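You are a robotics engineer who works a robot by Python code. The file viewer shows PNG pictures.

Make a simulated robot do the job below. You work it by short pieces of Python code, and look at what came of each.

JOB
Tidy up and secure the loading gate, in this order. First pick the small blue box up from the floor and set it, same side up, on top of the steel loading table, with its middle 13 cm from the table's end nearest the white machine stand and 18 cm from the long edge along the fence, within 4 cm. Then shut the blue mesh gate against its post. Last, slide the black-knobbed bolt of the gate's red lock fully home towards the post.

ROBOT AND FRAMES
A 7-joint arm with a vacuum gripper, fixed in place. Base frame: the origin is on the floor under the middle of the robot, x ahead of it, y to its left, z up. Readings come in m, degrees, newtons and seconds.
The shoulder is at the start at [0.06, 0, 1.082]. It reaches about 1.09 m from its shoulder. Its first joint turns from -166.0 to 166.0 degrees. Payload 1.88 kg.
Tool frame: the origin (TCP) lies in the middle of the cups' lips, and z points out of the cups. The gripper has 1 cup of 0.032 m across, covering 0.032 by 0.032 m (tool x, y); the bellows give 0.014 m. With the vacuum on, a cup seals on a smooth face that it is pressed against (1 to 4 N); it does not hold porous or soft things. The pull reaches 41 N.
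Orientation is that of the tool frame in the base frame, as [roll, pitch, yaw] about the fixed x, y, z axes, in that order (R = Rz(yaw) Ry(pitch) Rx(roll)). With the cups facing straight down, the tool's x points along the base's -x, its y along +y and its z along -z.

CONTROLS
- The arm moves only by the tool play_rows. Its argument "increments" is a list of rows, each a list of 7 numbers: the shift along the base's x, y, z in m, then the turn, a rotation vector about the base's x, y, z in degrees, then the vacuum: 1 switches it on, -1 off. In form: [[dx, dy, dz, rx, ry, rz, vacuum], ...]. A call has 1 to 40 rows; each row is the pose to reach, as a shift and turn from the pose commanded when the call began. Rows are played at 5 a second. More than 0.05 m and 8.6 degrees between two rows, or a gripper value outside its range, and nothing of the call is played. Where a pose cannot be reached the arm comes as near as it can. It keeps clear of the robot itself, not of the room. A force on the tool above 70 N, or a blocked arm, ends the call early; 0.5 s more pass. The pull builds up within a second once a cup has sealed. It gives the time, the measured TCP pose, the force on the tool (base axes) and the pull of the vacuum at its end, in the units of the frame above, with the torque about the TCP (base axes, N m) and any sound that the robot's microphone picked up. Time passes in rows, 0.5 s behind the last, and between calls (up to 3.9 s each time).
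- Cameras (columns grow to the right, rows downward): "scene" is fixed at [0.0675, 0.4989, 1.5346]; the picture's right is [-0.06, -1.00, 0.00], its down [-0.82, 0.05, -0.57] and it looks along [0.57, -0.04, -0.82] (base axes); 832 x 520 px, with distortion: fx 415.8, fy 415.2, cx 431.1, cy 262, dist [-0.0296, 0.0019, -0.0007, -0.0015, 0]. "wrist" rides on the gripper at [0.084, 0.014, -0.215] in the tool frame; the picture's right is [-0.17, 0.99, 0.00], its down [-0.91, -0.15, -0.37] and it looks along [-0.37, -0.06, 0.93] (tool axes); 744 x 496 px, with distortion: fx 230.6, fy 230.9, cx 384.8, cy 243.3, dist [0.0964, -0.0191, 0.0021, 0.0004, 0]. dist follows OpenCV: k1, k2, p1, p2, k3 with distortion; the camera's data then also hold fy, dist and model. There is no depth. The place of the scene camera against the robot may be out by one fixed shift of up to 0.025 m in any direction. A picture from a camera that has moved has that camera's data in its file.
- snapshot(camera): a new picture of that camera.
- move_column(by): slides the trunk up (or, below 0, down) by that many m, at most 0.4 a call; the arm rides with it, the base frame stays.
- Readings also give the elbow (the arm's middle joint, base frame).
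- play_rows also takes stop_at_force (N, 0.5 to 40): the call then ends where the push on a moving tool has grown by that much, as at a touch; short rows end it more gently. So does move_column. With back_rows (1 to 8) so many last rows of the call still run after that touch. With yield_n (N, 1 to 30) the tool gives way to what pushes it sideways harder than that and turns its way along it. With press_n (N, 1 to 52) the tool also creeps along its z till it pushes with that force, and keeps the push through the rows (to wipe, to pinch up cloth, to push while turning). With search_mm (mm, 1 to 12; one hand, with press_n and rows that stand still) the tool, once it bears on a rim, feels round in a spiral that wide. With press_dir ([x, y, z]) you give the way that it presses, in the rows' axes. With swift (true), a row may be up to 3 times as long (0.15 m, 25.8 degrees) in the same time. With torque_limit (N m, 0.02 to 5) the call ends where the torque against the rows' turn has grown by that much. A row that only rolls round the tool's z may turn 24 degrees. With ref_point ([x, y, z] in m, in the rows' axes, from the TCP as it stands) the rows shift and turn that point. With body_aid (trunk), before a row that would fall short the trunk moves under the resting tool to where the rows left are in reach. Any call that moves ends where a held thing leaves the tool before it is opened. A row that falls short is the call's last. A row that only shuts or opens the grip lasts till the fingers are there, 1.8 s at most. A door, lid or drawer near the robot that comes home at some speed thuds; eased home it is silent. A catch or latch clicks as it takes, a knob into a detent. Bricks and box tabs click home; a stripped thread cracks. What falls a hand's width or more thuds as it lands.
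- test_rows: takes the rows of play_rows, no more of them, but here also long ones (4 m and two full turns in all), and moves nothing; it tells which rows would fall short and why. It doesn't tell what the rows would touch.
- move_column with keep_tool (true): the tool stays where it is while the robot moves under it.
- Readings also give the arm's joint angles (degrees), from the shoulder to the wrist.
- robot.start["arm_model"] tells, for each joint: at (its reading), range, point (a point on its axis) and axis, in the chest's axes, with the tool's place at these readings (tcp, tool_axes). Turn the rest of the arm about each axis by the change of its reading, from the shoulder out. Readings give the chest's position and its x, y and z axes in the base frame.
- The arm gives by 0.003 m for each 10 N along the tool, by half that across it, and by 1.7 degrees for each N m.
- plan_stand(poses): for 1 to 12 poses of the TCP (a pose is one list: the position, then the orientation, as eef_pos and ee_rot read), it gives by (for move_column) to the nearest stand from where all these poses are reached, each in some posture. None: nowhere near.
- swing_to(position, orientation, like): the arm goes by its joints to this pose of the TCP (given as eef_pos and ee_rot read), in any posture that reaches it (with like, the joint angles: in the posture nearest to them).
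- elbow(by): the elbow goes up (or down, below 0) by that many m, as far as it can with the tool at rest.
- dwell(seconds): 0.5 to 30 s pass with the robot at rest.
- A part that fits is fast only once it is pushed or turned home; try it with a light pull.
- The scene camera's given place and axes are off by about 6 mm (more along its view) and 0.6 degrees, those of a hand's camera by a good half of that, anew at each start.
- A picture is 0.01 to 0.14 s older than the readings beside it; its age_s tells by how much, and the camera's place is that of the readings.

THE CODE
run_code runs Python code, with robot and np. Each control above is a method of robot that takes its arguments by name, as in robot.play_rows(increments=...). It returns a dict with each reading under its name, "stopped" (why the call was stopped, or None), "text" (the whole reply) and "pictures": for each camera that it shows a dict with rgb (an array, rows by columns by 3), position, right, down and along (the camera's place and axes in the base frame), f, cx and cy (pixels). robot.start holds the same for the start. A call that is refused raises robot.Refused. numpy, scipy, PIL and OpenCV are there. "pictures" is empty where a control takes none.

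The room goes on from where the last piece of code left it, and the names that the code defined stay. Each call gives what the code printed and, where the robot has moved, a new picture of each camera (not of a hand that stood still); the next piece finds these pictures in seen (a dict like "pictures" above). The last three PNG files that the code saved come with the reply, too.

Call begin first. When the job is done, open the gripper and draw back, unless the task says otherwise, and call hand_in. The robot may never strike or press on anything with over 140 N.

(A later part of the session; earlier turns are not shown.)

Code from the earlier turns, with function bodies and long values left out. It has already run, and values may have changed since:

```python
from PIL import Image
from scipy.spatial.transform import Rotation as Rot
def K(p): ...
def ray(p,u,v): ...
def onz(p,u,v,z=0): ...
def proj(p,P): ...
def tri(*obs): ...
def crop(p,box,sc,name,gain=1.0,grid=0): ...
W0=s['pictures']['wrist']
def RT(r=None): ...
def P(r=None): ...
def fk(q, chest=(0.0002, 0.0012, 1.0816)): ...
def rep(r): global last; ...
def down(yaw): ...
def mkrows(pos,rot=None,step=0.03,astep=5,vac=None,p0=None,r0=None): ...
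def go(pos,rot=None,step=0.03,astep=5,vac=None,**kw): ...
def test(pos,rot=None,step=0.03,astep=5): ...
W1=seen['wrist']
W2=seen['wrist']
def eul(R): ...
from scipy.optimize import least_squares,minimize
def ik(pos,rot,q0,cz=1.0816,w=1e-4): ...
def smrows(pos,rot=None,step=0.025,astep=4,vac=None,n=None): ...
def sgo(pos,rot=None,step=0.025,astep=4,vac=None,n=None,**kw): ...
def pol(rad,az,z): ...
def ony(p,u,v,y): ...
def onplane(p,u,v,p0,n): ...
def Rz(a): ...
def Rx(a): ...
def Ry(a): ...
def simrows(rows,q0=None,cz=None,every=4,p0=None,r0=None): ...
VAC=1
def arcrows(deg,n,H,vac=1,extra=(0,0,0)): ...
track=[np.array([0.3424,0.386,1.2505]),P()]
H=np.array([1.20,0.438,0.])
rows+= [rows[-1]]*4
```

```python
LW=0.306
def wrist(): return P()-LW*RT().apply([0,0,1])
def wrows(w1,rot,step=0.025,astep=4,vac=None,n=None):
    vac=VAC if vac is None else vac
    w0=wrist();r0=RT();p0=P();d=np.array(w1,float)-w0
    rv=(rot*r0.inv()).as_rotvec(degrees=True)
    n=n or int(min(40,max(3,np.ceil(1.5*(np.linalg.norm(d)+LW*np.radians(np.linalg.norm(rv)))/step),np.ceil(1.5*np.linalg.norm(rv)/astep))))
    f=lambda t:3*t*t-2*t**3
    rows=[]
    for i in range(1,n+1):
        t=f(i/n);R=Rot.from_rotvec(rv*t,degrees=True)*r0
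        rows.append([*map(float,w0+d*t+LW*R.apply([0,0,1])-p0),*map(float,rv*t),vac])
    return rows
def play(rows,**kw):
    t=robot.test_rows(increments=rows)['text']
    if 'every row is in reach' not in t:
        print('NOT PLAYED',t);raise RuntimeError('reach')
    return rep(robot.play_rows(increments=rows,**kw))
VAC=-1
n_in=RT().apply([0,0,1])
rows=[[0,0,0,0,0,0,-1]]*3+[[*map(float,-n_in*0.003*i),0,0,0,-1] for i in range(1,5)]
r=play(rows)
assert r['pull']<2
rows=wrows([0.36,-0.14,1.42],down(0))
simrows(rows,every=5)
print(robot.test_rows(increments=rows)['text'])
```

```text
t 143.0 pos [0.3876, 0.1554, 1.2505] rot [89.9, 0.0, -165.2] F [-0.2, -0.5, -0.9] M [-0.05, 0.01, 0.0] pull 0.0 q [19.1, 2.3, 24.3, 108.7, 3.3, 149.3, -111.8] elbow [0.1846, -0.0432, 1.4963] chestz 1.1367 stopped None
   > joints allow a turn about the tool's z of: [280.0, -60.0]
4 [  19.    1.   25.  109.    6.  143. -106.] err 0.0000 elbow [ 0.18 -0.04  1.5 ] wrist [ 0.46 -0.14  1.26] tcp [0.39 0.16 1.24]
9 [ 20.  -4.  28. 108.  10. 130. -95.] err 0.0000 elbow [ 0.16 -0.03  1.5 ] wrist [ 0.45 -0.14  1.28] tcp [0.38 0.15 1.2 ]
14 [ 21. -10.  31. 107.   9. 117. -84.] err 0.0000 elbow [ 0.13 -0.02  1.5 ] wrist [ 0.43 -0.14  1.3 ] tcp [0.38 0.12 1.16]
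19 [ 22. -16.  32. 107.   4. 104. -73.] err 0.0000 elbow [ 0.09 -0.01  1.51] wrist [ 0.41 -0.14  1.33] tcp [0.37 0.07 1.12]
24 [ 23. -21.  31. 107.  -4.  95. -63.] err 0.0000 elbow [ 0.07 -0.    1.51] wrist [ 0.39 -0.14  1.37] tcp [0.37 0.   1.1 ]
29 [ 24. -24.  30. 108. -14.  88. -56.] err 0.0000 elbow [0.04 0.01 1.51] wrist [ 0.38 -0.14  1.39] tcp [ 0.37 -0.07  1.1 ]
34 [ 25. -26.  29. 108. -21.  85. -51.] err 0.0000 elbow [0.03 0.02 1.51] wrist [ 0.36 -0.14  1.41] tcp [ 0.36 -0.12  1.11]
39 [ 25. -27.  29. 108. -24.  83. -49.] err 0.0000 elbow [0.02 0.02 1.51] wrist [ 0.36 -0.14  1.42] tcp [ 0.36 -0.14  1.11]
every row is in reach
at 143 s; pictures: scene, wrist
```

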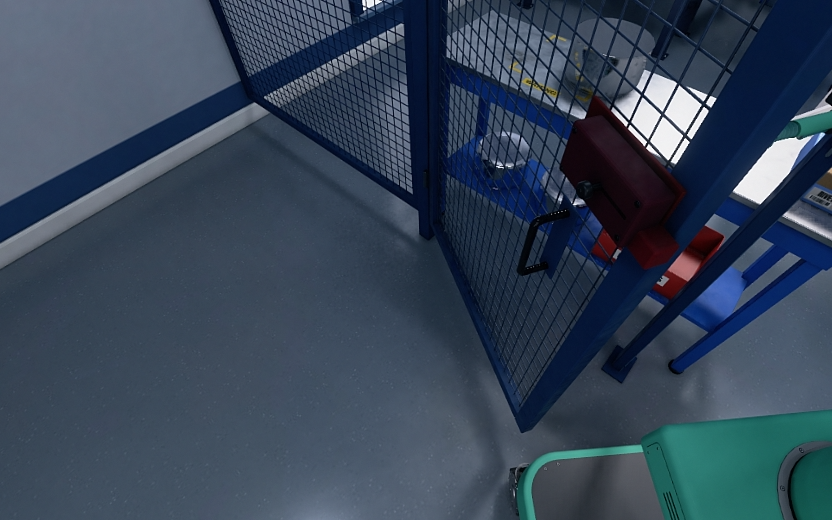

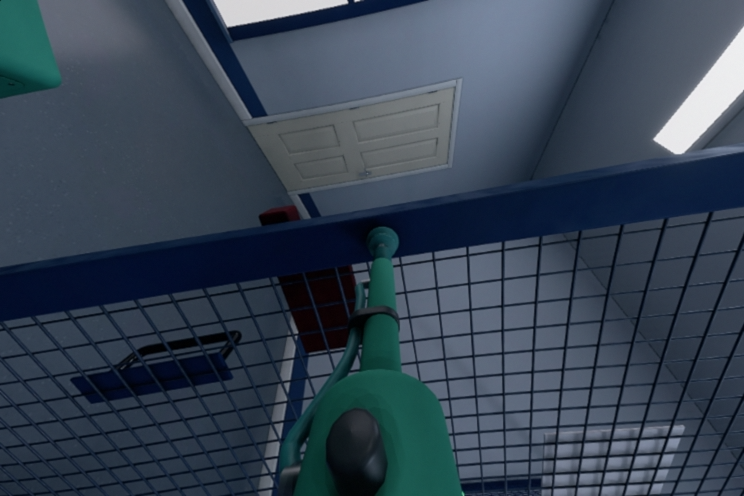

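```python
face=track[-1]
cl=[]
for row in rows:
    pos=P()+row[:3];z=(Rot.from_rotvec(row[3:6],degrees=True)*RT()).apply([0,0,1])
    cl.append((face-pos)@n_in-0.017*np.sqrt(max(0,1-(z@n_in)**2)))
print(np.round(cl[:20],3))
if min(cl)>0.006: r=play(rows)
```

```text
[0.011 0.011 0.01  0.01  0.01  0.009 0.009 0.01  0.011 0.012 0.014 0.017 0.021 0.026 0.032 0.038 0.046 0.055 0.065 0.075]
t 151.3 pos [0.3589, -0.1392, 1.1147] rot [180.0, -0.1, -179.8] F [0.1, 0.0, -0.3] M [-0.04, 0.03, 0.01] pull 0.2 q [25.2, -22.2, 20.9, 112.0, -23.6, 82.3, -49.0] elbow [0.0207, 0.018, 1.5219] chestz 1.1367 stopped None
   > joints allow a turn about the tool's z of: [220.0, -120.0]
at 151 s; pictures: scene, wrist
```

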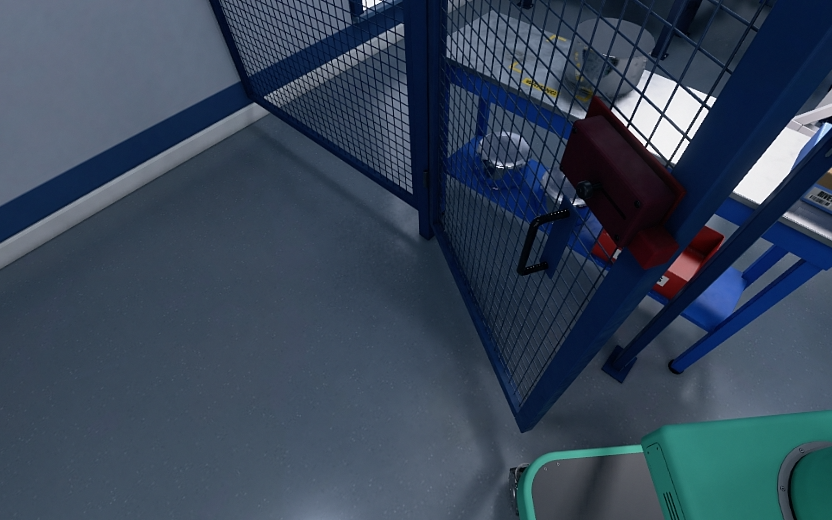

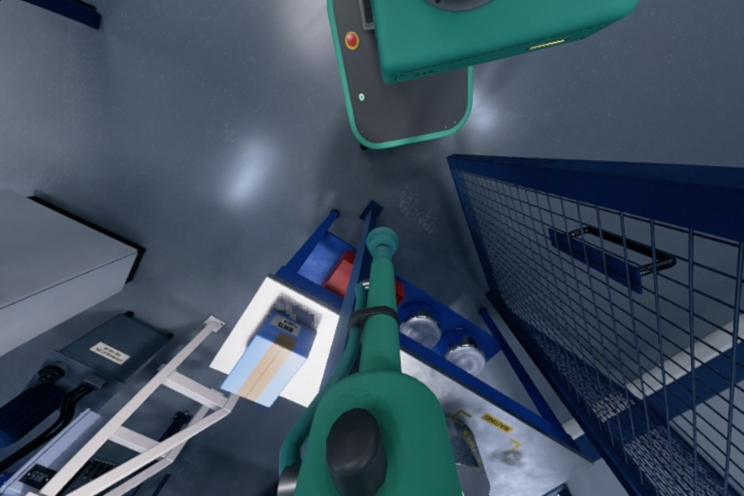

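```python
WG=seen['wrist']
print('gate corner',onz(WG,447,157,0.125))
rows=smrows(pol(0.21,-25,1.25),down(-25))
simrows(rows,every=6)
r=play(rows)
def polrows(rad,az1,z,yaw1,n=30):
    p0=P();az0=np.degrees(np.arctan2(p0[1],p0[0]-0.06));r0=np.hypot(p0[1],p0[0]-0.06)
    rv=(down(yaw1)*RT().inv()).as_rotvec(degrees=True)
    f=lambda t:3*t*t-2*t**3
    return [[*map(float,pol(r0+(rad-r0)*f(i/n),az0+(az1-az0)*f(i/n),p0[2]+(z-p0[2])*f(i/n))-p0),*map(float,rv*f(i/n)),VAC] for i in range(1,n+1)]
rows=polrows(0.21,85,1.25,85,n=36)
simrows(rows,every=6);print(robot.test_rows(increments=rows)['text'])
```

```text
gate corner [0.3627 0.1618 0.125 ]
5 [ 25. -31.  14. 115. -31.  99. -41.] err 0.0000 elbow [-0.05  0.05  1.51] wrist [ 0.3  -0.11  1.5 ] tcp [ 0.3  -0.11  1.19]
10 [ 25. -36.  10. 113. -38. 115. -38.] err 0.0000 elbow [-0.09  0.07  1.49] wrist [ 0.25 -0.09  1.56] tcp [ 0.25 -0.09  1.25]
t 153.7 pos [0.2606, -0.096, 1.2356] rot [-179.9, 0.2, 157.3] F [0.4, 0.3, -0.6] M [0.0, 0.03, 0.0] pull 0.0 q [25.4, -34.7, 10.1, 113.9, -35.8, 110.3, -38.3] elbow [-0.0869, 0.0724, 1.4943] chestz 1.1366 stopped stopped in row 11: the arm was blocked (arm near the robot's body); the commanded pose is now the measured one
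   > joints allow a turn about the tool's z of: [10.0, -130.0]
   > stops so far: 1
   > stopped in row 11: the arm was blocked (arm near the robot's body); the commanded pose is now the measured one
5 [ 17. -35.  10. 114. -36. 111. -39.] err 0.0000 elbow [-0.09  0.05  1.5 ] wrist [ 0.27 -0.07  1.54] tcp [ 0.27 -0.07  1.24]
11 [ -3. -34.   8. 115. -36. 111. -38.] err 0.0000 elbow [-0.1  -0.01  1.5 ] wrist [0.28 0.01 1.55] tcp [0.28 0.01 1.24]
17 [-30. -33.   6. 116. -37. 112. -38.] err 0.0000 elbow [-0.08 -0.08  1.5 ] wrist [0.25 0.11 1.55] tcp [0.25 0.11 1.24]
23 [-56. -32.   3. 117. -37. 113. -38.] err 0.0000 elbow [-0.03 -0.14  1.5 ] wrist [0.18 0.18 1.55] tcp [0.18 0.18 1.25]
29 [-77. -32.   2. 117. -37. 113. -37.] err 0.0000 elbow [ 0.02 -0.16  1.5 ] wrist [0.11 0.21 1.55] tcp [0.11 0.21 1.25]
35 [-85. -32.   1. 117. -37. 114. -37.] err 0.0000 elbow [ 0.05 -0.17  1.5 ] wrist [0.08 0.21 1.56] tcp [0.08 0.21 1.25]
every row is in reach
at 154 s; pictures: scene, wrist
```

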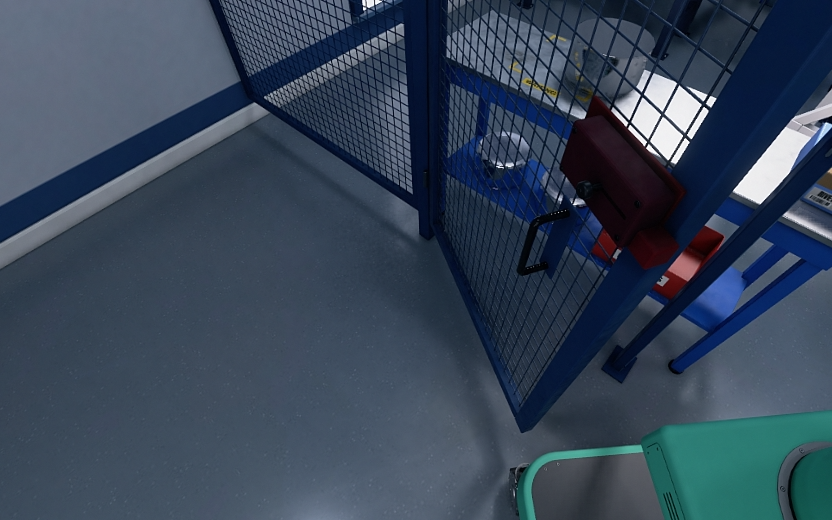

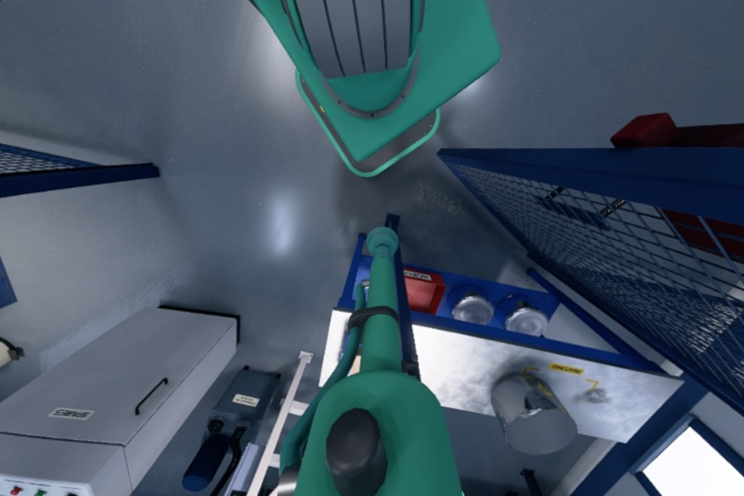

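```python
for z in (0.9,0.95,1.0):
    print(z,'mast',onz(W0,281,40,z),'trunk corners',onz(W0,336,168,z),onz(W0,207,189,z),'j1',onz(W0,268,125,z))
print(tri((W0,336,168),(W1,380,92)),tri((W0,207,189),(W1,268,163),(W2,351,114)))
crop(W0,(40,0,400,200),3.5,'a.png',1.8,20)
r=sgo(pol(0.275,-20,1.245),down(-20),step=0.012)
```

```text
0.9 mast [-0.0557  0.1576  0.9   ] trunk corners [0.1797 0.2009 0.9   ] [ 0.181  -0.1075  0.9   ] j1 [0.0731 0.0793 0.9   ]
0.95 mast [-0.0372  0.1717  0.95  ] trunk corners [0.1778 0.2112 0.95  ] [ 0.1789 -0.0704  0.95  ] j1 [0.0805 0.1002 0.95  ]
1.0 mast [-0.0187  0.1858  1.    ] trunk corners [0.1759 0.2216 1.    ] [ 0.1769 -0.0333  1.    ] j1 [0.0878 0.1212 1.    ]
(array([0.1805, 0.1889, 0.8466]), [0.0015, 0.0015]) (array([ 0.1849, -0.111 ,  0.8951]), [0.0038, 0.0039, 0.0075])
t 155.8 pos [0.318, -0.0936, 1.244] rot [-180.0, 0.1, 159.9] F [-0.2, 0.2, 1.8] M [0.02, 0.01, 0.02] pull 0.0 q [19.9, -26.9, 10.7, 106.8, -34.8, 108.7, -34.6] elbow [-0.0406, 0.038, 1.5146] chestz 1.1366 stopped None
   > joints allow a turn about the tool's z of: [200.0, -130.0]
   > stops so far: 1
at 156 s; pictures: scene, wrist, a.png
```

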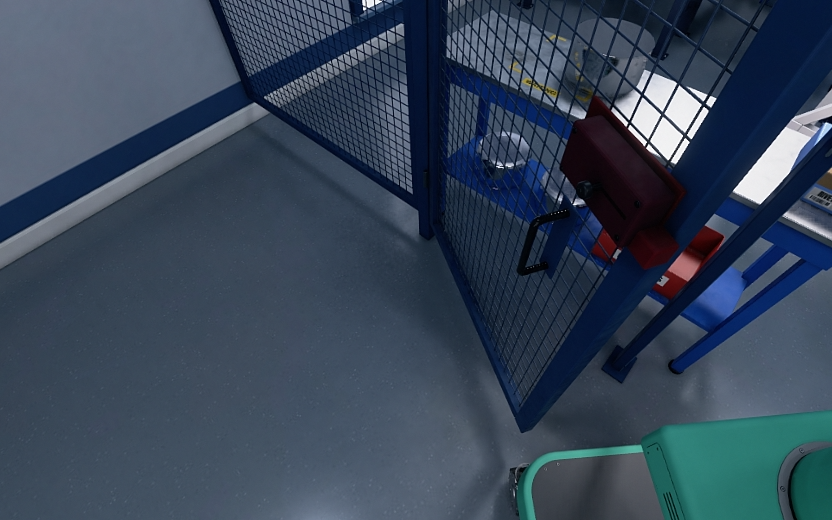

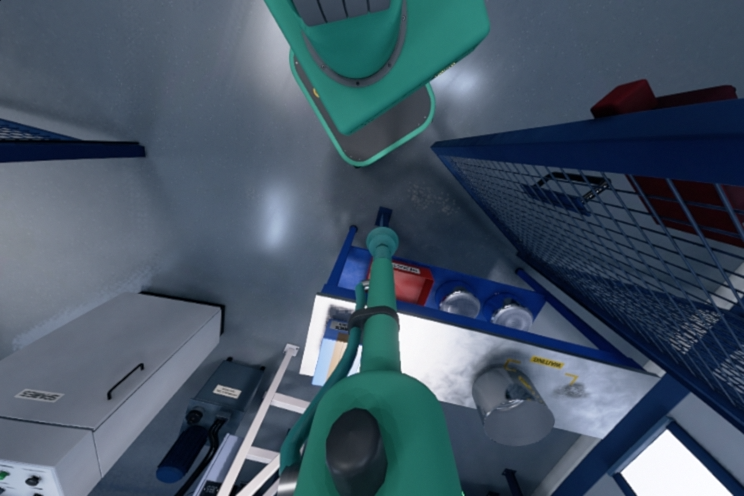

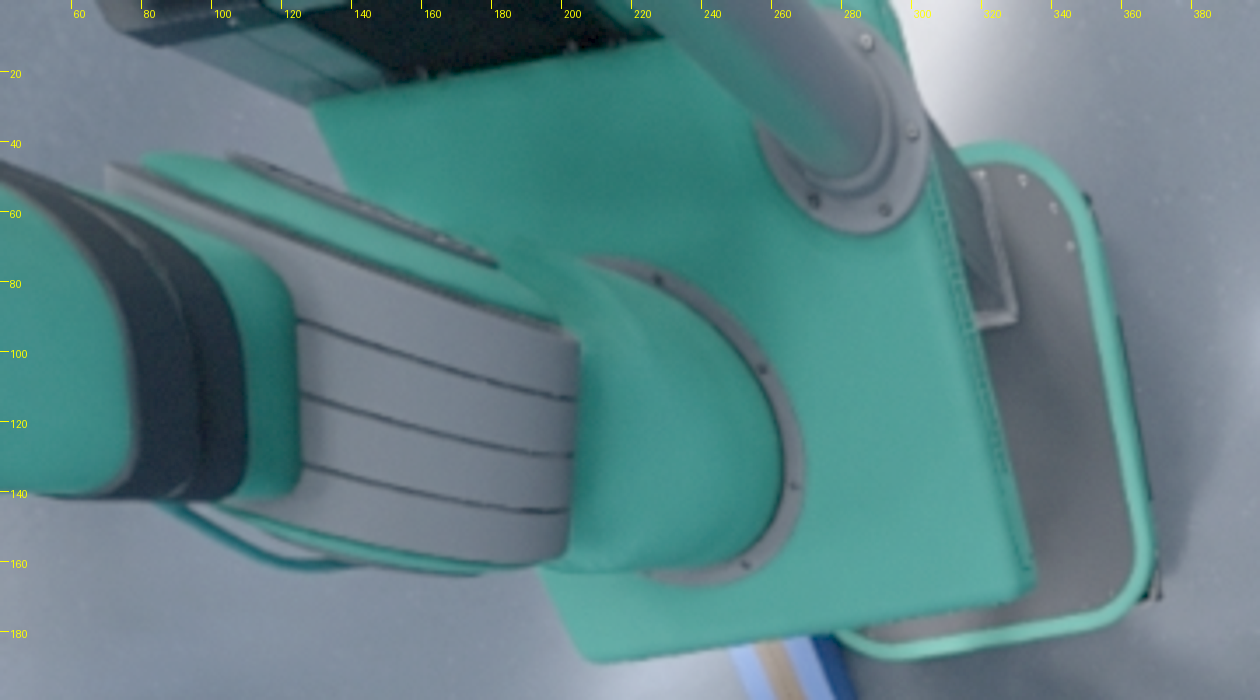

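```python
for z in (1.05,1.12,1.18,1.25):
    q,e=ik(pol(0.23,25,z),down(25),[-25,-25,15,115,-30,100,-30],1.1366);pts,_=fk(q,(0.0002,0.0012,1.1366))
    print(z,np.round(q),round(e,4),np.round(pts[2],3),np.round(pts[3],3))
r=play(polrows(0.255,5,1.17,5,n=16))
```

```text
1.05 [-25. -39.  26. 130. -21.  74. -21.] 0.0 [-0.052 -0.052  1.291] [-0.057 -0.055  1.493]
1.12 [-25. -37.  18. 126. -26.  88. -26.] 0.0 [-0.049 -0.051  1.295] [-0.074 -0.063  1.495]
1.18 [-25. -35.  11. 121. -30.  99. -30.] 0.0 [-0.042 -0.047  1.3  ] [-0.08  -0.065  1.498]
1.25 [-25. -33.   9. 112. -37. 113. -37.] 0.0 [-0.036 -0.045  1.304] [-0.076 -0.064  1.501]
t 159.4 pos [0.3156, 0.0209, 1.1693] rot [-179.9, -0.1, -175.0] F [0.3, 0.9, -0.4] M [-0.08, -0.02, -0.01] pull 0.0 q [-5.0, -32.5, 16.1, 116.7, -29.2, 95.9, -29.1] elbow [-0.0641, -0.0104, 1.504] chestz 1.1366 stopped None
   > joints allow a turn about the tool's z of: [90.0, -140.0]
   > stops so far: 1
at 159 s; pictures: scene, wrist
```

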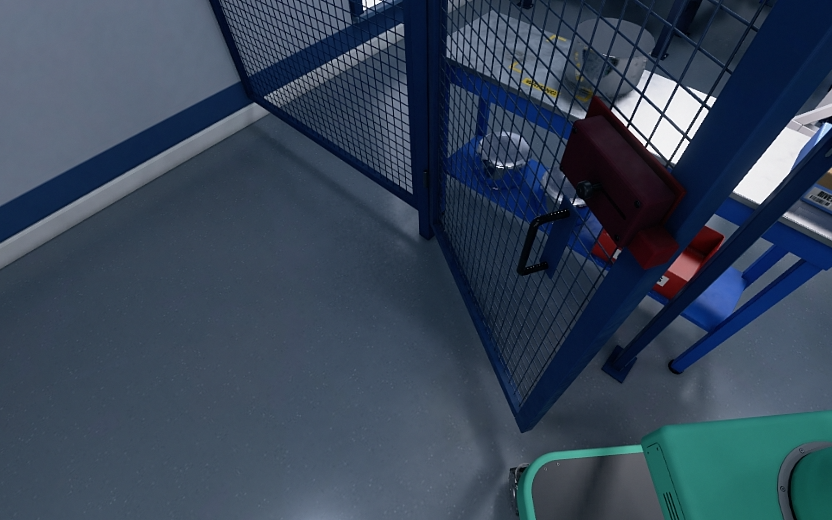

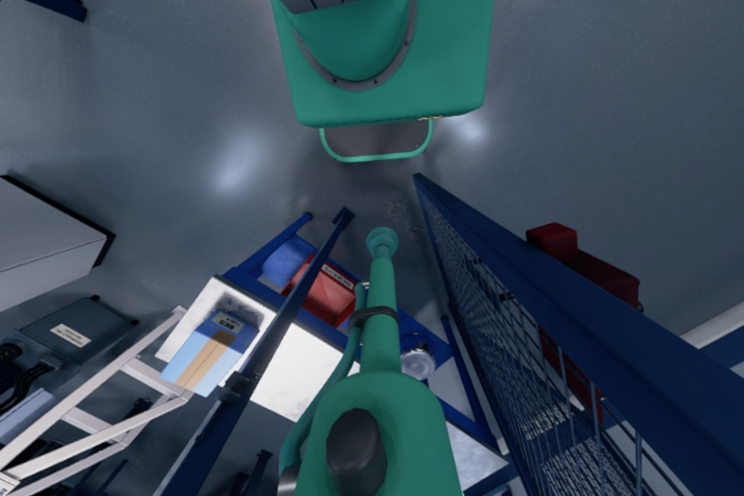

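```python
r=play(polrows(0.23,16,1.22,16,n=12))
assert r['stopped'] is None
r=play(polrows(0.23,45,1.22,45,n=18))
```

```text
t 163.0 pos [0.2828, 0.0651, 1.2196] rot [-179.9, 0.0, -163.9] F [-1.0, -0.3, 0.1] M [-0.02, 0.02, 0.0] pull 0.1 q [-16.1, -34.2, 11.3, 114.6, -34.2, 107.1, -34.2] elbow [-0.087, -0.0412, 1.4998] chestz 1.1366 stopped None
   > joints allow a turn about the tool's z of: [20.0, -130.0]
   > stops so far: 1
t 167.0 pos [0.2225, 0.1615, 1.2217] rot [179.9, 0.0, -135.1] F [0.1, 0.1, -0.4] M [-0.01, -0.01, -0.04] pull 0.0 q [-44.9, -34.4, 11.1, 114.8, -34.3, 107.5, -34.4] elbow [-0.0454, -0.108, 1.4967] chestz 1.1366 stopped None
   > joints allow a turn about the tool's z of: [200.0, -130.0]
   > stops so far: 1
at 167 s; pictures: scene, wrist
```

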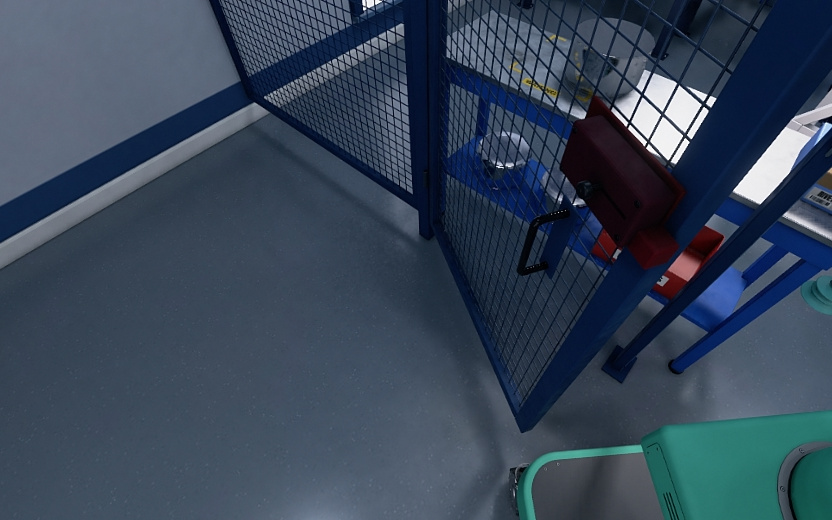

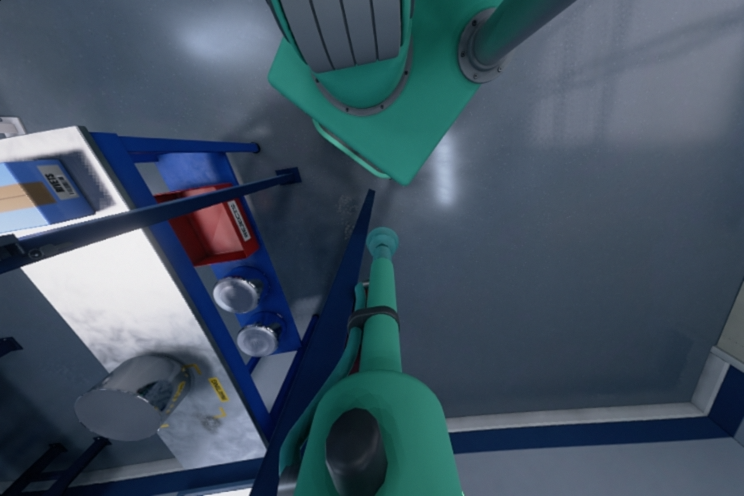

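```python
r=play(polrows(0.27,64,1.22,64,n=12))
r=sgo(pol(0.50,68,1.05),down(68))
tr=np.array(track)[:,:2]
f=least_squares(lambda x:np.r_[np.linalg.norm(tr-x[:2],axis=1)-x[2],0.02*(x[0]-1.2)],[1.2,0.43,0.86]);print('hinge fit',f.x,f.fun)
H=np.array([1.20,0.43,0])
def gate(th,s_,o,z): # s_: from free edge toward hinge, o: outward from outer face
    return Rz(th).apply(np.array([0.317+s_,0.431+o,0])-H)+H+[0,0,z]
def toolR(zdir,xdir):
    z=np.array(zdir,float);z/=np.linalg.norm(z);x=np.array(xdir,float);x=x-(x@z)*z;x/=np.linalg.norm(x)
    return Rot.from_matrix(np.c_[x,np.cross(z,x),z])
def gn(th): return Rz(th).apply([0,-1,0])
def gs(th): return Rz(th).apply([1,0,0])
for name,xd in (('top',lambda th:[0,0,1]),('hinge',gs)):
  for z in (0.88,0.95):
    q=[-68,30,20,80,-60,140,0]
    for th,o in ((15,0.05),(15,0),(25,0),(35,0),(46,0)):
        q,e=ik(gate(th,0.025,o,z),toolR(gn(th),xd(th)),q,1.1366);pts,_=fk(q,(0.0002,0.0012,1.1366))
        print(name,z,th,np.round(q),round(e,4),'elbow',np.round(pts[3],2),'wrist',np.round(pts[5],2))
```

```text
t 169.7 pos [0.1775, 0.2428, 1.2193] rot [179.9, 0.1, -116.0] F [-0.4, 0.9, -0.1] M [0.01, 0.03, -0.01] pull 0.0 q [-64.1, -29.0, 12.3, 110.5, -32.7, 104.1, -32.6] elbow [0.0081, -0.1043, 1.5096] chestz 1.1366 stopped None
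   > joints allow a turn about the tool's z of: [200.0, -140.0]
   > stops so far: 1
t 174.4 pos [0.2467, 0.4632, 1.0499] rot [-180.0, -0.3, -111.8] F [-0.7, -0.2, 0.4] M [0.0, 0.01, -0.03] pull 0.1 q [-67.9, 4.1, 23.1, 89.3, -21.0, 75.2, -21.3] elbow [0.1148, 0.1286, 1.4955] chestz 1.1361 stopped None
   > joints allow a turn about the tool's z of: [190.0, -150.0]
   > stops so far: 1
hinge fit [1.2018 0.4416 0.8612] [-0.      0.0001 -0.0002  0.0001  0.    ]
top 0.88 15 [-68.  69.  11.  74. -97. 144. -74.] 0.0 elbow [0.2  0.36 1.2 ] wrist [0.28 0.55 0.88]
top 0.88 15 [-65.  64.  15.  80. -92. 135. -64.] 0.0 elbow [0.22 0.35 1.22] wrist [0.29 0.5  0.88]
top 0.88 25 [-56.  50.  30.  97. -96. 112. -39.] 0.0 elbow [0.26 0.29 1.26] wrist [0.29 0.35 0.88]
top 0.88 35 [ -36.   46.   36.  107. -124.  109.  -26.] 0.0 elbow [0.34 0.2  1.26] wrist [0.32 0.19 0.88]
top 0.88 46 [  -5.   16.   83.   75. -164.  104.  -37.] 0.0 elbow [0.3  0.02 1.26] wrist [0.38 0.03 0.88]
top 0.95 15 [ -68.   61.    9.   81. -101.  149.  -79.] 0.0 elbow [0.2  0.35 1.26] wrist [0.28 0.55 0.95]
top 0.95 15 [-65.  56.  13.  87. -95. 139. -69.] 0.0 elbow [0.21 0.33 1.28] wrist [0.29 0.5  0.95]
top 0.95 25 [-56.  40.  29. 104. -97. 115. -45.] 0.0 elbow [0.24 0.27 1.32] wrist [0.29 0.35 0.95]
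top 0.95 35 [ -36.   34.   36.  115. -124.  109.  -31.] 0.0 elbow [0.31 0.18 1.33] wrist [0.32 0.19 0.95]
top 0.95 46 [  -5.   12.   68.   94. -164.  104.  -37.] 0.0 elbow [0.3  0.02 1.33] wrist [0.38 0.03 0.95]
hinge 0.88 15 [ -68.   74.    1.   79.  -96.  143. -162.] 0.0 elbow [0.2  0.36 1.21] wrist [0.28 0.55 0.88]
hinge 0.88 15 [ -65.   69.    6.   86.  -91.  133. -152.] 0.0 elbow [0.22 0.35 1.23] wrist [0.29 0.5  0.88]
hinge 0.88 25 [ -56.   55.   22.  102.  -95.  111. -128.] 0.0 elbow [0.26 0.3  1.26] wrist [0.29 0.35 0.88]
hinge 0.88 35 [ -36.   51.   28.  112. -124.  109. -114.] 0.0 elbow [0.35 0.21 1.26] wrist [0.32 0.19 0.88]
hinge 0.88 46 [  -5.   16.   83.   75. -164.  104. -127.] 0.0 elbow [0.3  0.02 1.26] wrist [0.38 0.03 0.88]
hinge 0.95 15 [ -68.   64.    2.   85. -100.  148. -168.] 0.0 elbow [0.2  0.35 1.27] wrist [0.28 0.55 0.95]
hinge 0.95 15 [ -65.   59.    7.   91.  -95.  138. -158.] 0.0 elbow [0.21 0.33 1.29] wrist [0.29 0.5  0.95]
hinge 0.95 25 [ -56.   43.   24.  107.  -97.  115. -134.] 0.0 elbow [0.25 0.28 1.33] wrist [0.29 0.35 0.95]
hinge 0.95 35 [ -36.   37.   31.  118. -124.  109. -120.] 0.0 elbow [0.32 0.19 1.33] wrist [0.32 0.19 0.95]
hinge 0.95 46 [  -5.   13.   67.   94. -164.  104. -127.] 0.0 elbow [0.31 0.02 1.33] wrist [0.38 0.03 0.95]
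at 174 s; pictures: scene, wrist
```

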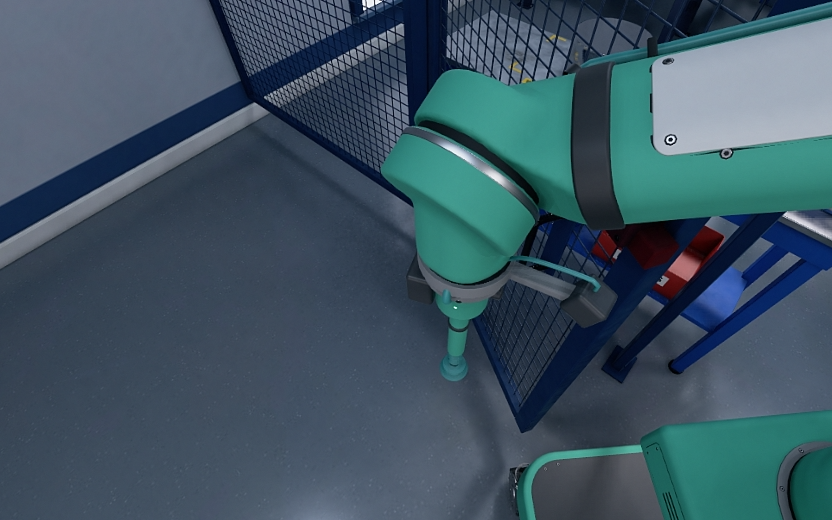

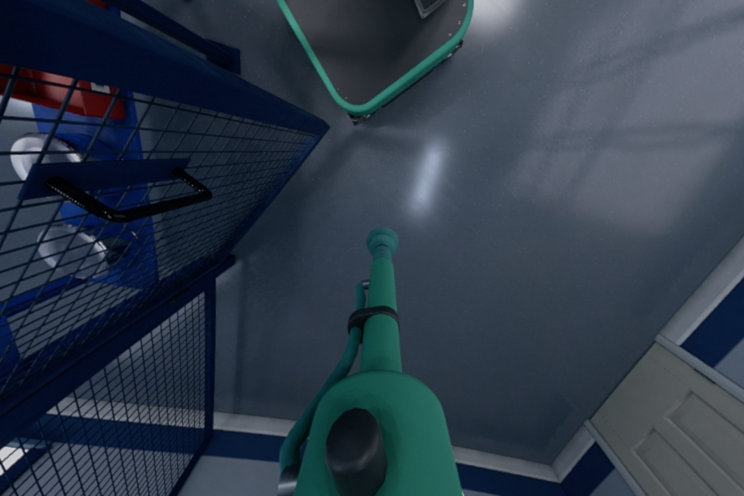

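```python
H=np.array([1.202,0.44,0])
print(gate(15.2,0.025,-0.04,1.25),track[-1])
for name,xd in (('top',lambda th:[0,0,1]),('hinge',gs),('bottom',lambda th:[0,0,-1])):
  for z in (0.95,):
    q=[-68,55,15,80,0,-140,0]
    for th,o in ((15,0.05),(15,0),(25,0),(35,0),(46,0),(46,0.1)):
        q,e=ik(gate(th,0.025,o,z),toolR(gn(th),xd(th)),q,1.1366);pts,_=fk(q,(0.0002,0.0012,1.1366))
        print(name,z,th,np.round(q),round(e,4),'elbow',np.round(pts[3],2),'wrist',np.round(pts[5],2))
```

```text
[0.3849 0.1672 1.25  ] [0.3856 0.1665 1.249 ]
top 0.95 15 [ -68.   72.  -13.   93. -161. -147. -138.] 0.0 elbow [0.2  0.35 1.27] wrist [0.28 0.55 0.95]
top 0.95 15 [ -65.   41.   45.   64. -164. -148. -140.] 0.0 elbow [0.2  0.3  1.26] wrist [0.29 0.5  0.95]
top 0.95 25 [ -56.   18.   95.   32. -164. -164. -134.] 0.0754 elbow [0.19 0.19 1.21] wrist [0.33 0.4  0.92]
top 0.95 35 [ -49.   18.   95.   37. -164. -164. -129.] 0.2064 elbow [0.21 0.17 1.21] wrist [0.36 0.34 0.9 ]
top 0.95 46 [ -35.   83.  -11.  105. -164. -164.  -98.] 0.3554 elbow [0.39 0.23 1.19] wrist [0.44 0.26 0.81]
top 0.95 46 [ -42.   86.  -11.  115. -164. -164.  -87.] 0.2898 elbow [0.36 0.27 1.17] wrist [0.34 0.25 0.78]
hinge 0.95 15 [ -68.   61.  -11.  113.  164. -113.  114.] 0.1191 elbow [0.19 0.33 1.33] wrist [0.25 0.47 0.98]
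hinge 0.95 15 [ -65.   61.  -11.  116.  164. -113.  116.] 0.094 elbow [0.21 0.32 1.33] wrist [0.27 0.44 0.97]
hinge 0.95 25 [ -56.   58.   -3.  122.  157. -113.  123.] 0.0 elbow [0.26 0.29 1.33] wrist [0.3  0.35 0.95]
hinge 0.95 35 [ -35.   52.    5.  131.  126. -109.  134.] 0.0 elbow [0.34 0.2  1.33] wrist [0.33 0.19 0.95]
hinge 0.95 46 [  -5.   52.    6.  130.   88. -117.  135.] 0.0 elbow [0.4  0.03 1.33] wrist [0.39 0.03 0.95]
hinge 0.95 46 [ -21.   48.   14.  134.  106. -119.  145.] 0.0 elbow [0.38 0.12 1.33] wrist [0.32 0.1  0.95]
bottom 0.95 15 [ -68.   61.  -11.  113.  164. -113.   24.] 0.1192 elbow [0.19 0.33 1.33] wrist [0.25 0.47 0.98]
bottom 0.95 15 [ -65.   61.  -11.  116.  164. -113.   26.] 0.094 elbow [0.21 0.32 1.33] wrist [0.27 0.44 0.97]
bottom 0.95 25 [ -56.   59.   -6.  123.  157. -113.   33.] 0.0 elbow [0.26 0.29 1.33] wrist [0.3  0.35 0.95]
bottom 0.95 35 [ -35.   53.    4.  132.  126. -109.   44.] 0.0 elbow [0.34 0.2  1.33] wrist [0.33 0.19 0.95]
bottom 0.95 46 [  -5.   53.    3.  132.   88. -117.   45.] 0.0 elbow [0.4  0.03 1.33] wrist [0.39 0.03 0.95]
bottom 0.95 46 [ -20.   49.   12.  135.  106. -119.   55.] 0.0 elbow [0.38 0.12 1.33] wrist [0.32 0.1  0.95]
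at 174 s; pictures: none, as the robot has not moved
```

```python
th=15.2
Rg=toolR(gn(th),[0,0,1]);pc=gate(th,0.025,0.06,0.93);wc=pc-LW*gn(th)
print(pc,wc)
Rm=toolR(gn(th)*0.35+np.array([0,0,-1]),gn(th))
rows=wrows(wc+[0,0,0.1],Rm,step=0.03);simrows(rows,every=8)
r=play(rows)
rows=wrows(wc,Rg,step=0.025);simrows(rows,every=6);print(robot.test_rows(increments=rows)['text'])
```

```text
[0.3587 0.2637 0.93  ] [0.2785 0.559  0.93  ]
7 [-68.  10.  25.  89. -21.  71. -26.] err 0.0000 elbow [0.13 0.17 1.47] wrist [0.25 0.48 1.3 ] tcp [0.25 0.46 0.99]
15 [-68.  24.  27.  84. -24.  64. -34.] err 0.0000 elbow [0.16 0.24 1.41] wrist [0.27 0.52 1.17] tcp [0.27 0.46 0.87]
23 [-69.  39.  28.  74. -30.  63. -42.] err 0.0000 elbow [0.18 0.3  1.33] wrist [0.28 0.55 1.06] tcp [0.3  0.46 0.76]
28 [-69.  43.  29.  71. -31.  64. -44.] err 0.0000 elbow [0.18 0.31 1.31] wrist [0.28 0.56 1.03] tcp [0.3  0.46 0.74]
t 180.4 pos [0.3054, 0.4622, 0.7428] rot [-180.0, -18.9, -74.7] F [-0.2, -0.8, 0.2] M [0.02, 0.02, -0.02] pull 0.1 q [-68.5, 42.0, 29.0, 71.4, -30.9, 62.9, -44.0] elbow [0.1803, 0.3108, 1.3099] chestz 1.1366 stopped None
   > joints allow a turn about the tool's z of: [220.0, -130.0]
   > stops so far: 1
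5 [-69.  44.  29.  71. -38.  71. -44.] err 0.0000 elbow [0.18 0.31 1.3 ] wrist [0.28 0.56 1.02] tcp [0.32 0.42 0.75]
11 [-69.  48.  27.  70. -53.  90. -47.] err 0.0000 elbow [0.19 0.32 1.29] wrist [0.28 0.56 0.99] tcp [0.34 0.35 0.78]
17 [-69.  53.  23.  71. -72. 115. -57.] err 0.0000 elbow [0.19 0.34 1.26] wrist [0.28 0.56 0.96] tcp [0.35 0.29 0.84]
23 [-69.  59.  16.  74. -92. 139. -72.] err 0.0000 elbow [0.2  0.35 1.25] wrist [0.28 0.56 0.94] tcp [0.36 0.27 0.91]
28 [ -69.   63.   11.   77. -101.  149.  -80.] err 0.0000 elbow [0.2  0.35 1.24] wrist [0.28 0.56 0.93] tcp [0.36 0.26 0.93]
every row is in reach
at 180 s; pictures: scene, wrist
```

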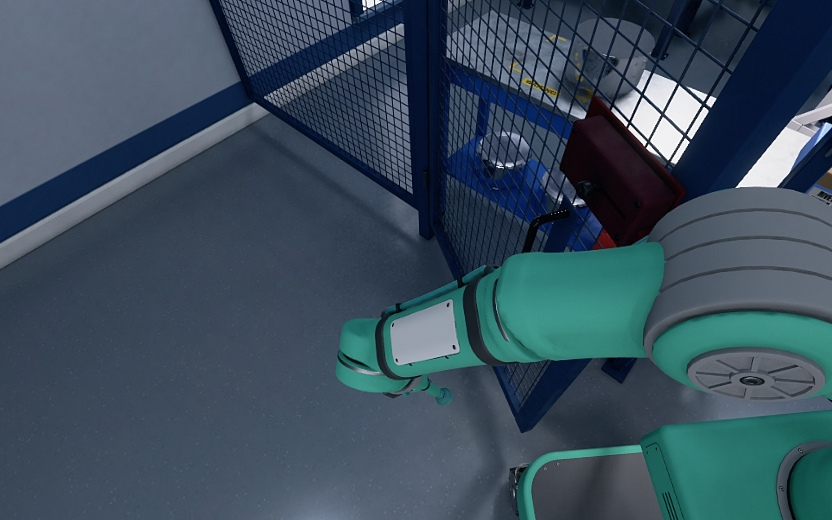

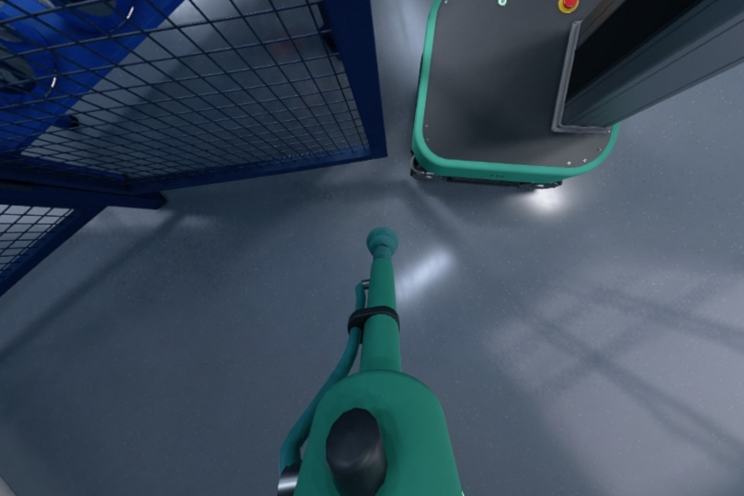

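```python
def gR(th,roll): return toolR(gn(th),np.cos(np.radians(roll))*np.array([0,0,1.])+np.sin(np.radians(roll))*gs(th))
Rg=gR(th,50)
rows=wrows(wc,Rg,step=0.025);simrows(rows,every=6)
r=play(rows)
```

```text
5 [-69.  44.  28.  71. -34.  70. -49.] err 0.0000 elbow [0.18 0.31 1.31] wrist [0.28 0.56 1.02] tcp [0.3  0.43 0.75]
11 [-69.  46.  27.  71. -42.  86. -62.] err 0.0000 elbow [0.19 0.32 1.29] wrist [0.28 0.56 1.  ] tcp [0.3  0.37 0.77]
17 [-69.  51.  25.  71. -57. 108. -81.] err 0.0000 elbow [0.19 0.33 1.27] wrist [0.28 0.56 0.98] tcp [0.3  0.3  0.81]
23 [ -69.   56.   21.   72.  -78.  129. -104.] err 0.0000 elbow [0.19 0.34 1.26] wrist [0.28 0.56 0.95] tcp [0.33 0.27 0.88]
29 [ -69.   62.   13.   76.  -96.  145. -124.] err 0.0000 elbow [0.2  0.35 1.25] wrist [0.28 0.56 0.93] tcp [0.35 0.26 0.92]
33 [ -69.   64.   10.   78. -101.  149. -129.] err 0.0000 elbow [0.2  0.35 1.24] wrist [0.28 0.56 0.93] tcp [0.36 0.26 0.93]
t 187.5 pos [0.3597, 0.2626, 0.9294] rot [89.6, -40.1, 15.4] F [0.1, 0.7, -0.2] M [0.0, 0.0, -0.02] pull 0.0 q [-68.5, 64.5, 7.5, 79.2, -100.9, 148.5, -128.6] elbow [0.199, 0.3533, 1.2456] chestz 1.1365 stopped None
   > joints allow a turn about the tool's z of: [320.0, -40.0]
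   > stops so far: 1
at 188 s; pictures: scene, wrist
```

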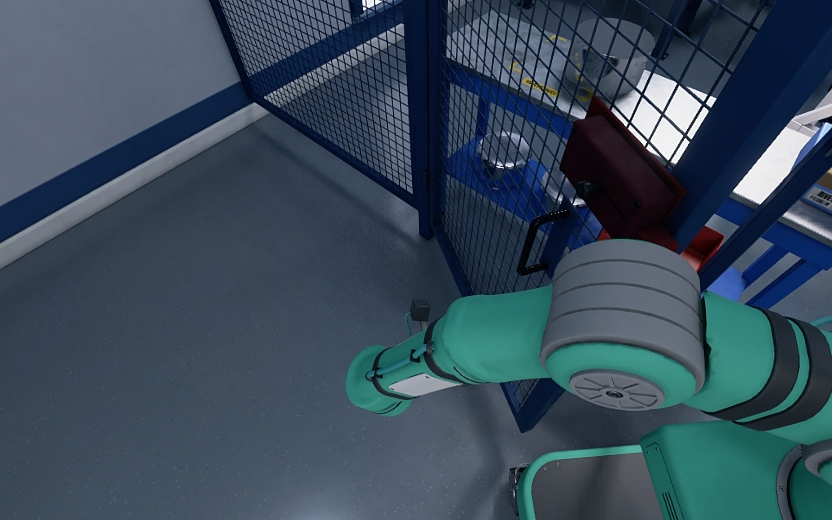

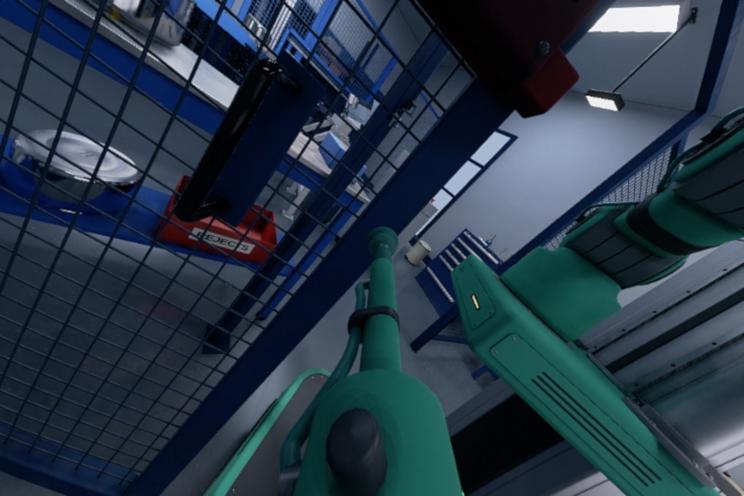

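```python
from PIL import ImageDraw
def overlay(p,box,sc,name,lines,gain=1.8):
    crop(p,box,sc,name,gain,10);im=Image.open(name);d=ImageDraw.Draw(im)
    for a,b,col in lines:
        uv=proj(p,np.linspace(a,b,20));uv=(uv-box[:2]+.5)*sc
        d.line([tuple(x) for x in uv],fill=col,width=1)
    im.save(name)
def stile(th,z0,z1): return [(gate(th,0,0,z0),gate(th,0,0,z1),'red'),(gate(th,0.05,0,z0),gate(th,0.05,0,z1),'red'),(gate(th,0.05,-0.04,z0),gate(th,0.05,-0.04,z1),'orange')]
WH=seen['wrist']
overlay(WH,(270,100,510,340),4.5,'a.png',stile(15.2,0.8,1.08))
r=sgo(gate(th,0.025,0.02,0.93),Rg,step=0.012)
```

```text
t 189.0 pos [0.3687, 0.2254, 0.9297] rot [90.0, -40.1, 15.2] F [0.1, -1.2, -0.7] M [-0.01, 0.0, 0.02] pull 0.0 q [-66.3, 59.6, 11.9, 83.9, -95.4, 139.8, -119.7] elbow [0.2105, 0.338, 1.2621] chestz 1.1365 stopped None
   > joints allow a turn about the tool's z of: [320.0, -50.0]
   > stops so far: 1
at 189 s; pictures: scene, wrist, a.png
```

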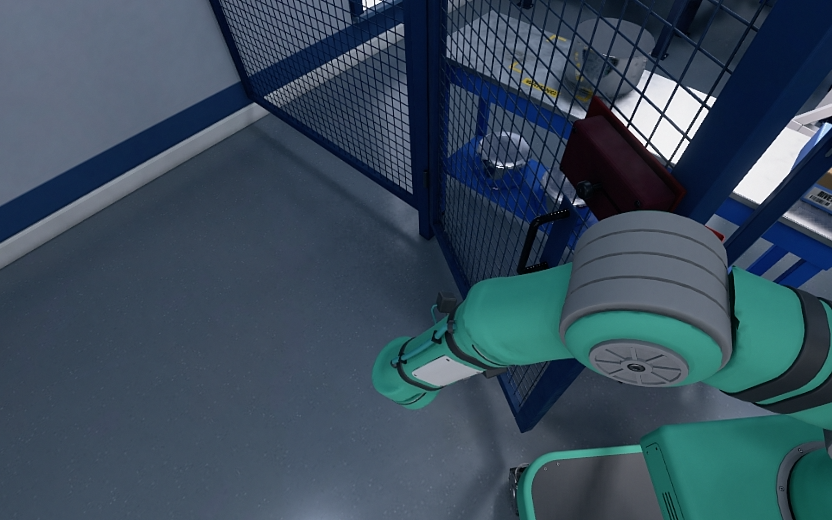

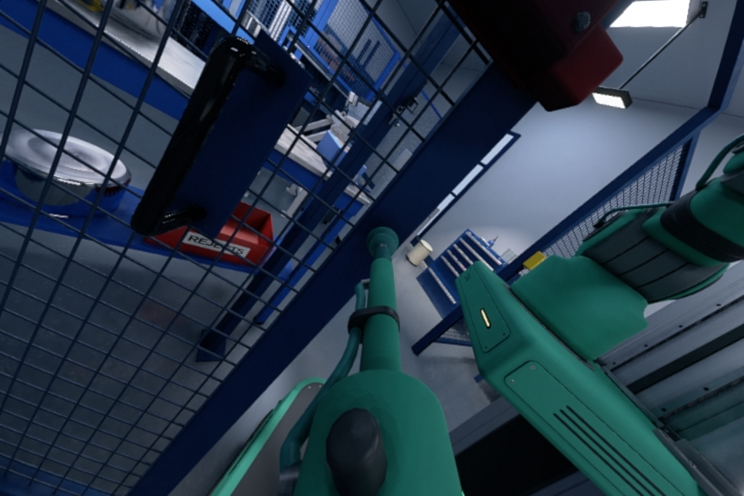

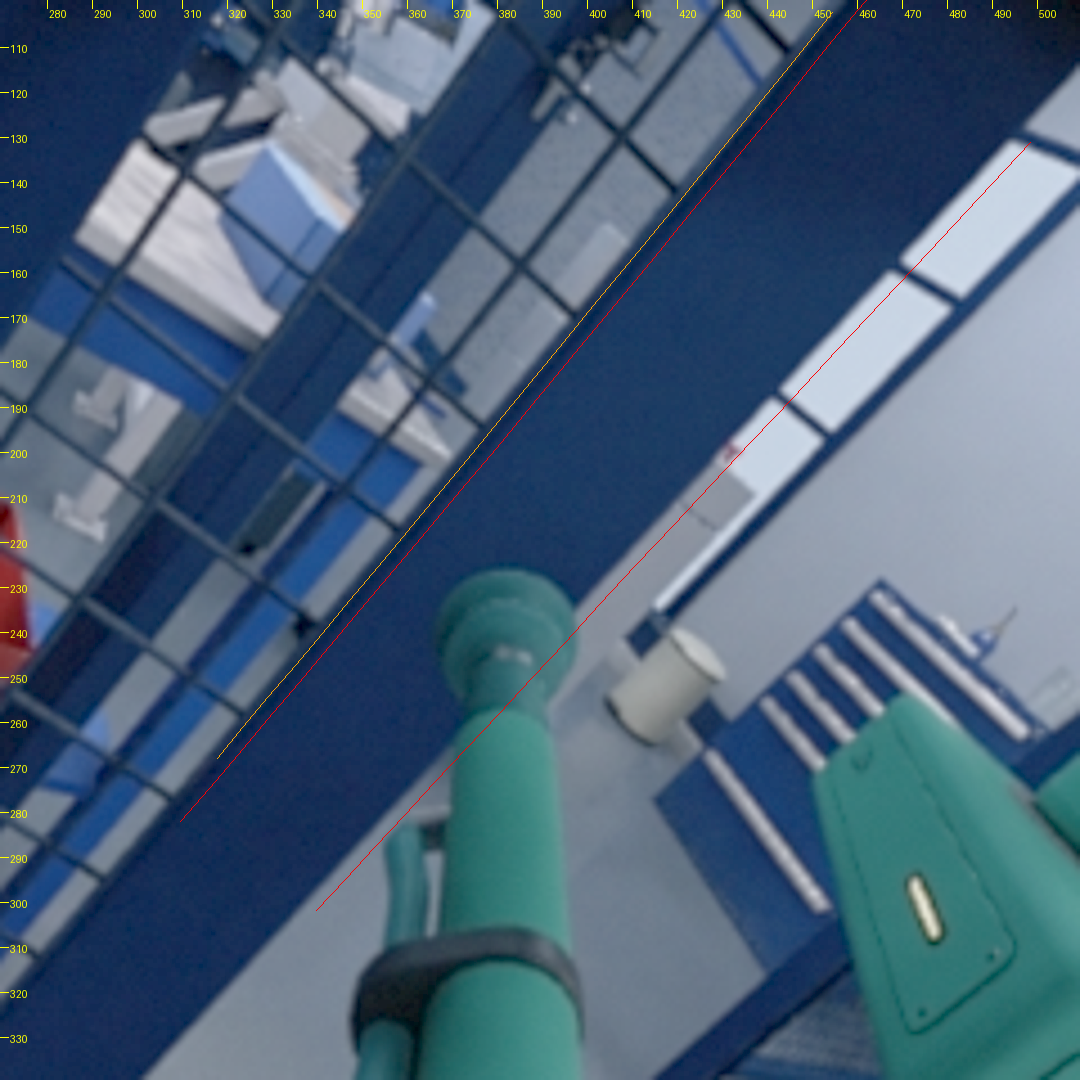

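```python
VAC=1
r=go(gate(th,0.025,-0.012,0.93),Rg,step=0.0025,stop_at_force=3)
r=rep(robot.play_rows(increments=[[0,0,0,0,0,0,1]]*6))
if r['pull']>35:
    track2=[P()]
    rows=arcrows(8,26,H);rows+=[rows[-1]]*4
    r=play(rows,stop_at_force=20);track2.append(P())
```

```text
t 191.1 pos [0.371, 0.2102, 0.9294] rot [90.0, -40.2, 14.8] F [0.4, 0.1, -0.2] M [0.02, 0.03, -0.18] pull 40.9 q [-65.0, 57.8, 13.4, 85.8, -93.8, 136.8, -116.7] elbow [0.2152, 0.3346, 1.2699] chestz 1.1379 stopped stopped in row 8: the force on the tool changed by as much as was asked; the commanded pose now lies on the row's line, as far along as the tool got
   > joints allow a turn about the tool's z of: [320.0, -50.0]
   > stops so far: 1
   > stopped in row 8: the force on the tool changed by as much as was asked; the commanded pose now lies on the row's line, as far along as the tool got
t 192.4 pos [0.371, 0.2102, 0.9294] rot [90.0, -40.2, 14.8] F [0.5, 0.3, 0.0] M [0.01, 0.0, -0.21] pull 40.8 q [-65.1, 57.8, 13.4, 85.8, -93.8, 136.8, -116.6] elbow [0.2152, 0.3346, 1.2699] chestz 1.1379 stopped None
   > mean force: [0.83, 0.25, 0.02]
   > joints allow a turn about the tool's z of: [320.0, -50.0]
   > stops so far: 1
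t 199.3 pos [0.4119, 0.0949, 0.9291] rot [90.2, -40.1, 23.0] F [-3.4, -1.3, -0.3] M [-0.12, 0.08, -0.14] pull 40.7 q [-58.1, 46.3, 24.0, 101.0, -94.1, 116.4, -95.9] elbow [0.2401, 0.2904, 1.3042] chestz 1.1379 stopped None
   > mean force: [-3.84, -1.51, 0.09]
   > joints allow a turn about the tool's z of: [290.0, -70.0]
   > stops so far: 1
at 199 s; pictures: scene, wrist
```

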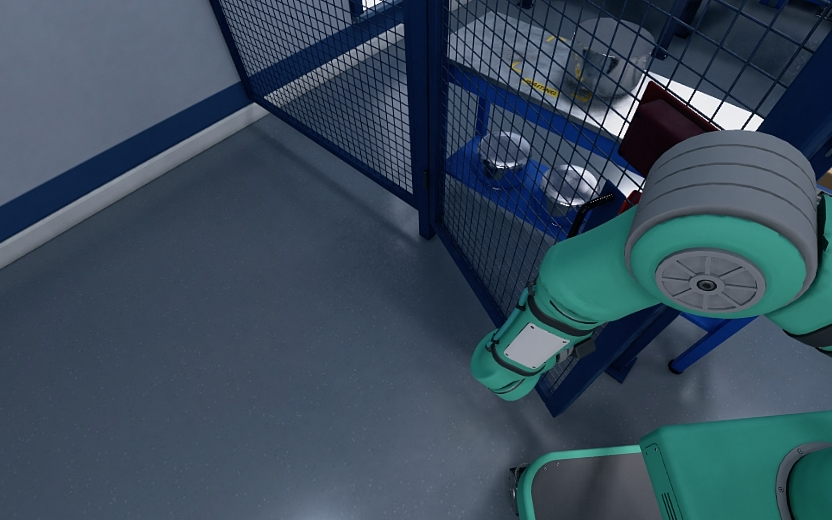

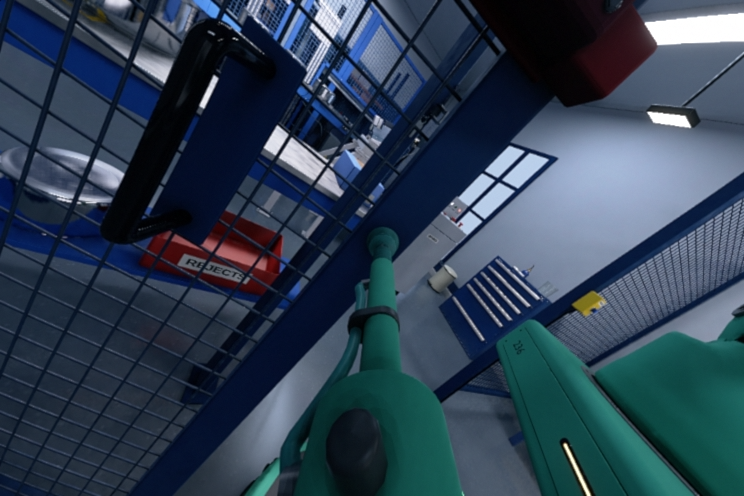

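```python
H=np.array([1.21,0.44,0])
rows=arcrows(10,30,H,extra=-0.0008*gs(28));rows+=[rows[-1]]*4
simrows(rows,every=10)
r=play(rows,stop_at_force=20);track2.append(P())
```

```text
9 [-55.  44.  27. 104. -98. 113. -91.] err 0.0000 elbow [0.26 0.28 1.31] wrist [0.3  0.33 0.93] tcp [0.43 0.06 0.93]
19 [ -46.   41.   31.  110. -109.  109.  -83.] err 0.0000 elbow [0.29 0.24 1.31] wrist [0.31 0.26 0.93] tcp [ 0.46 -0.01  0.93]
29 [ -40.   40.   32.  113. -118.  108.  -80.] err 0.0000 elbow [0.31 0.21 1.31] wrist [0.32 0.22 0.93] tcp [ 0.48 -0.04  0.93]
33 [ -40.   40.   32.  113. -118.  108.  -80.] err 0.0000 elbow [0.31 0.21 1.31] wrist [0.32 0.22 0.93] tcp [ 0.48 -0.04  0.93]
t 207.5 pos [0.4849, -0.0378, 0.9286] rot [90.0, -40.1, 33.3] F [-1.6, -0.5, 0.2] M [-0.18, 0.06, -0.18] pull 40.3 q [-40.1, 39.8, 31.5, 113.5, -117.9, 108.5, -79.8] elbow [0.3111, 0.2115, 1.3152] chestz 1.1362 stopped None
   > mean force: [-1.72, -0.59, -0.14]
   > joints allow a turn about the tool's z of: [270.0, -90.0]
   > stops so far: 1
at 208 s; pictures: scene, wrist
```

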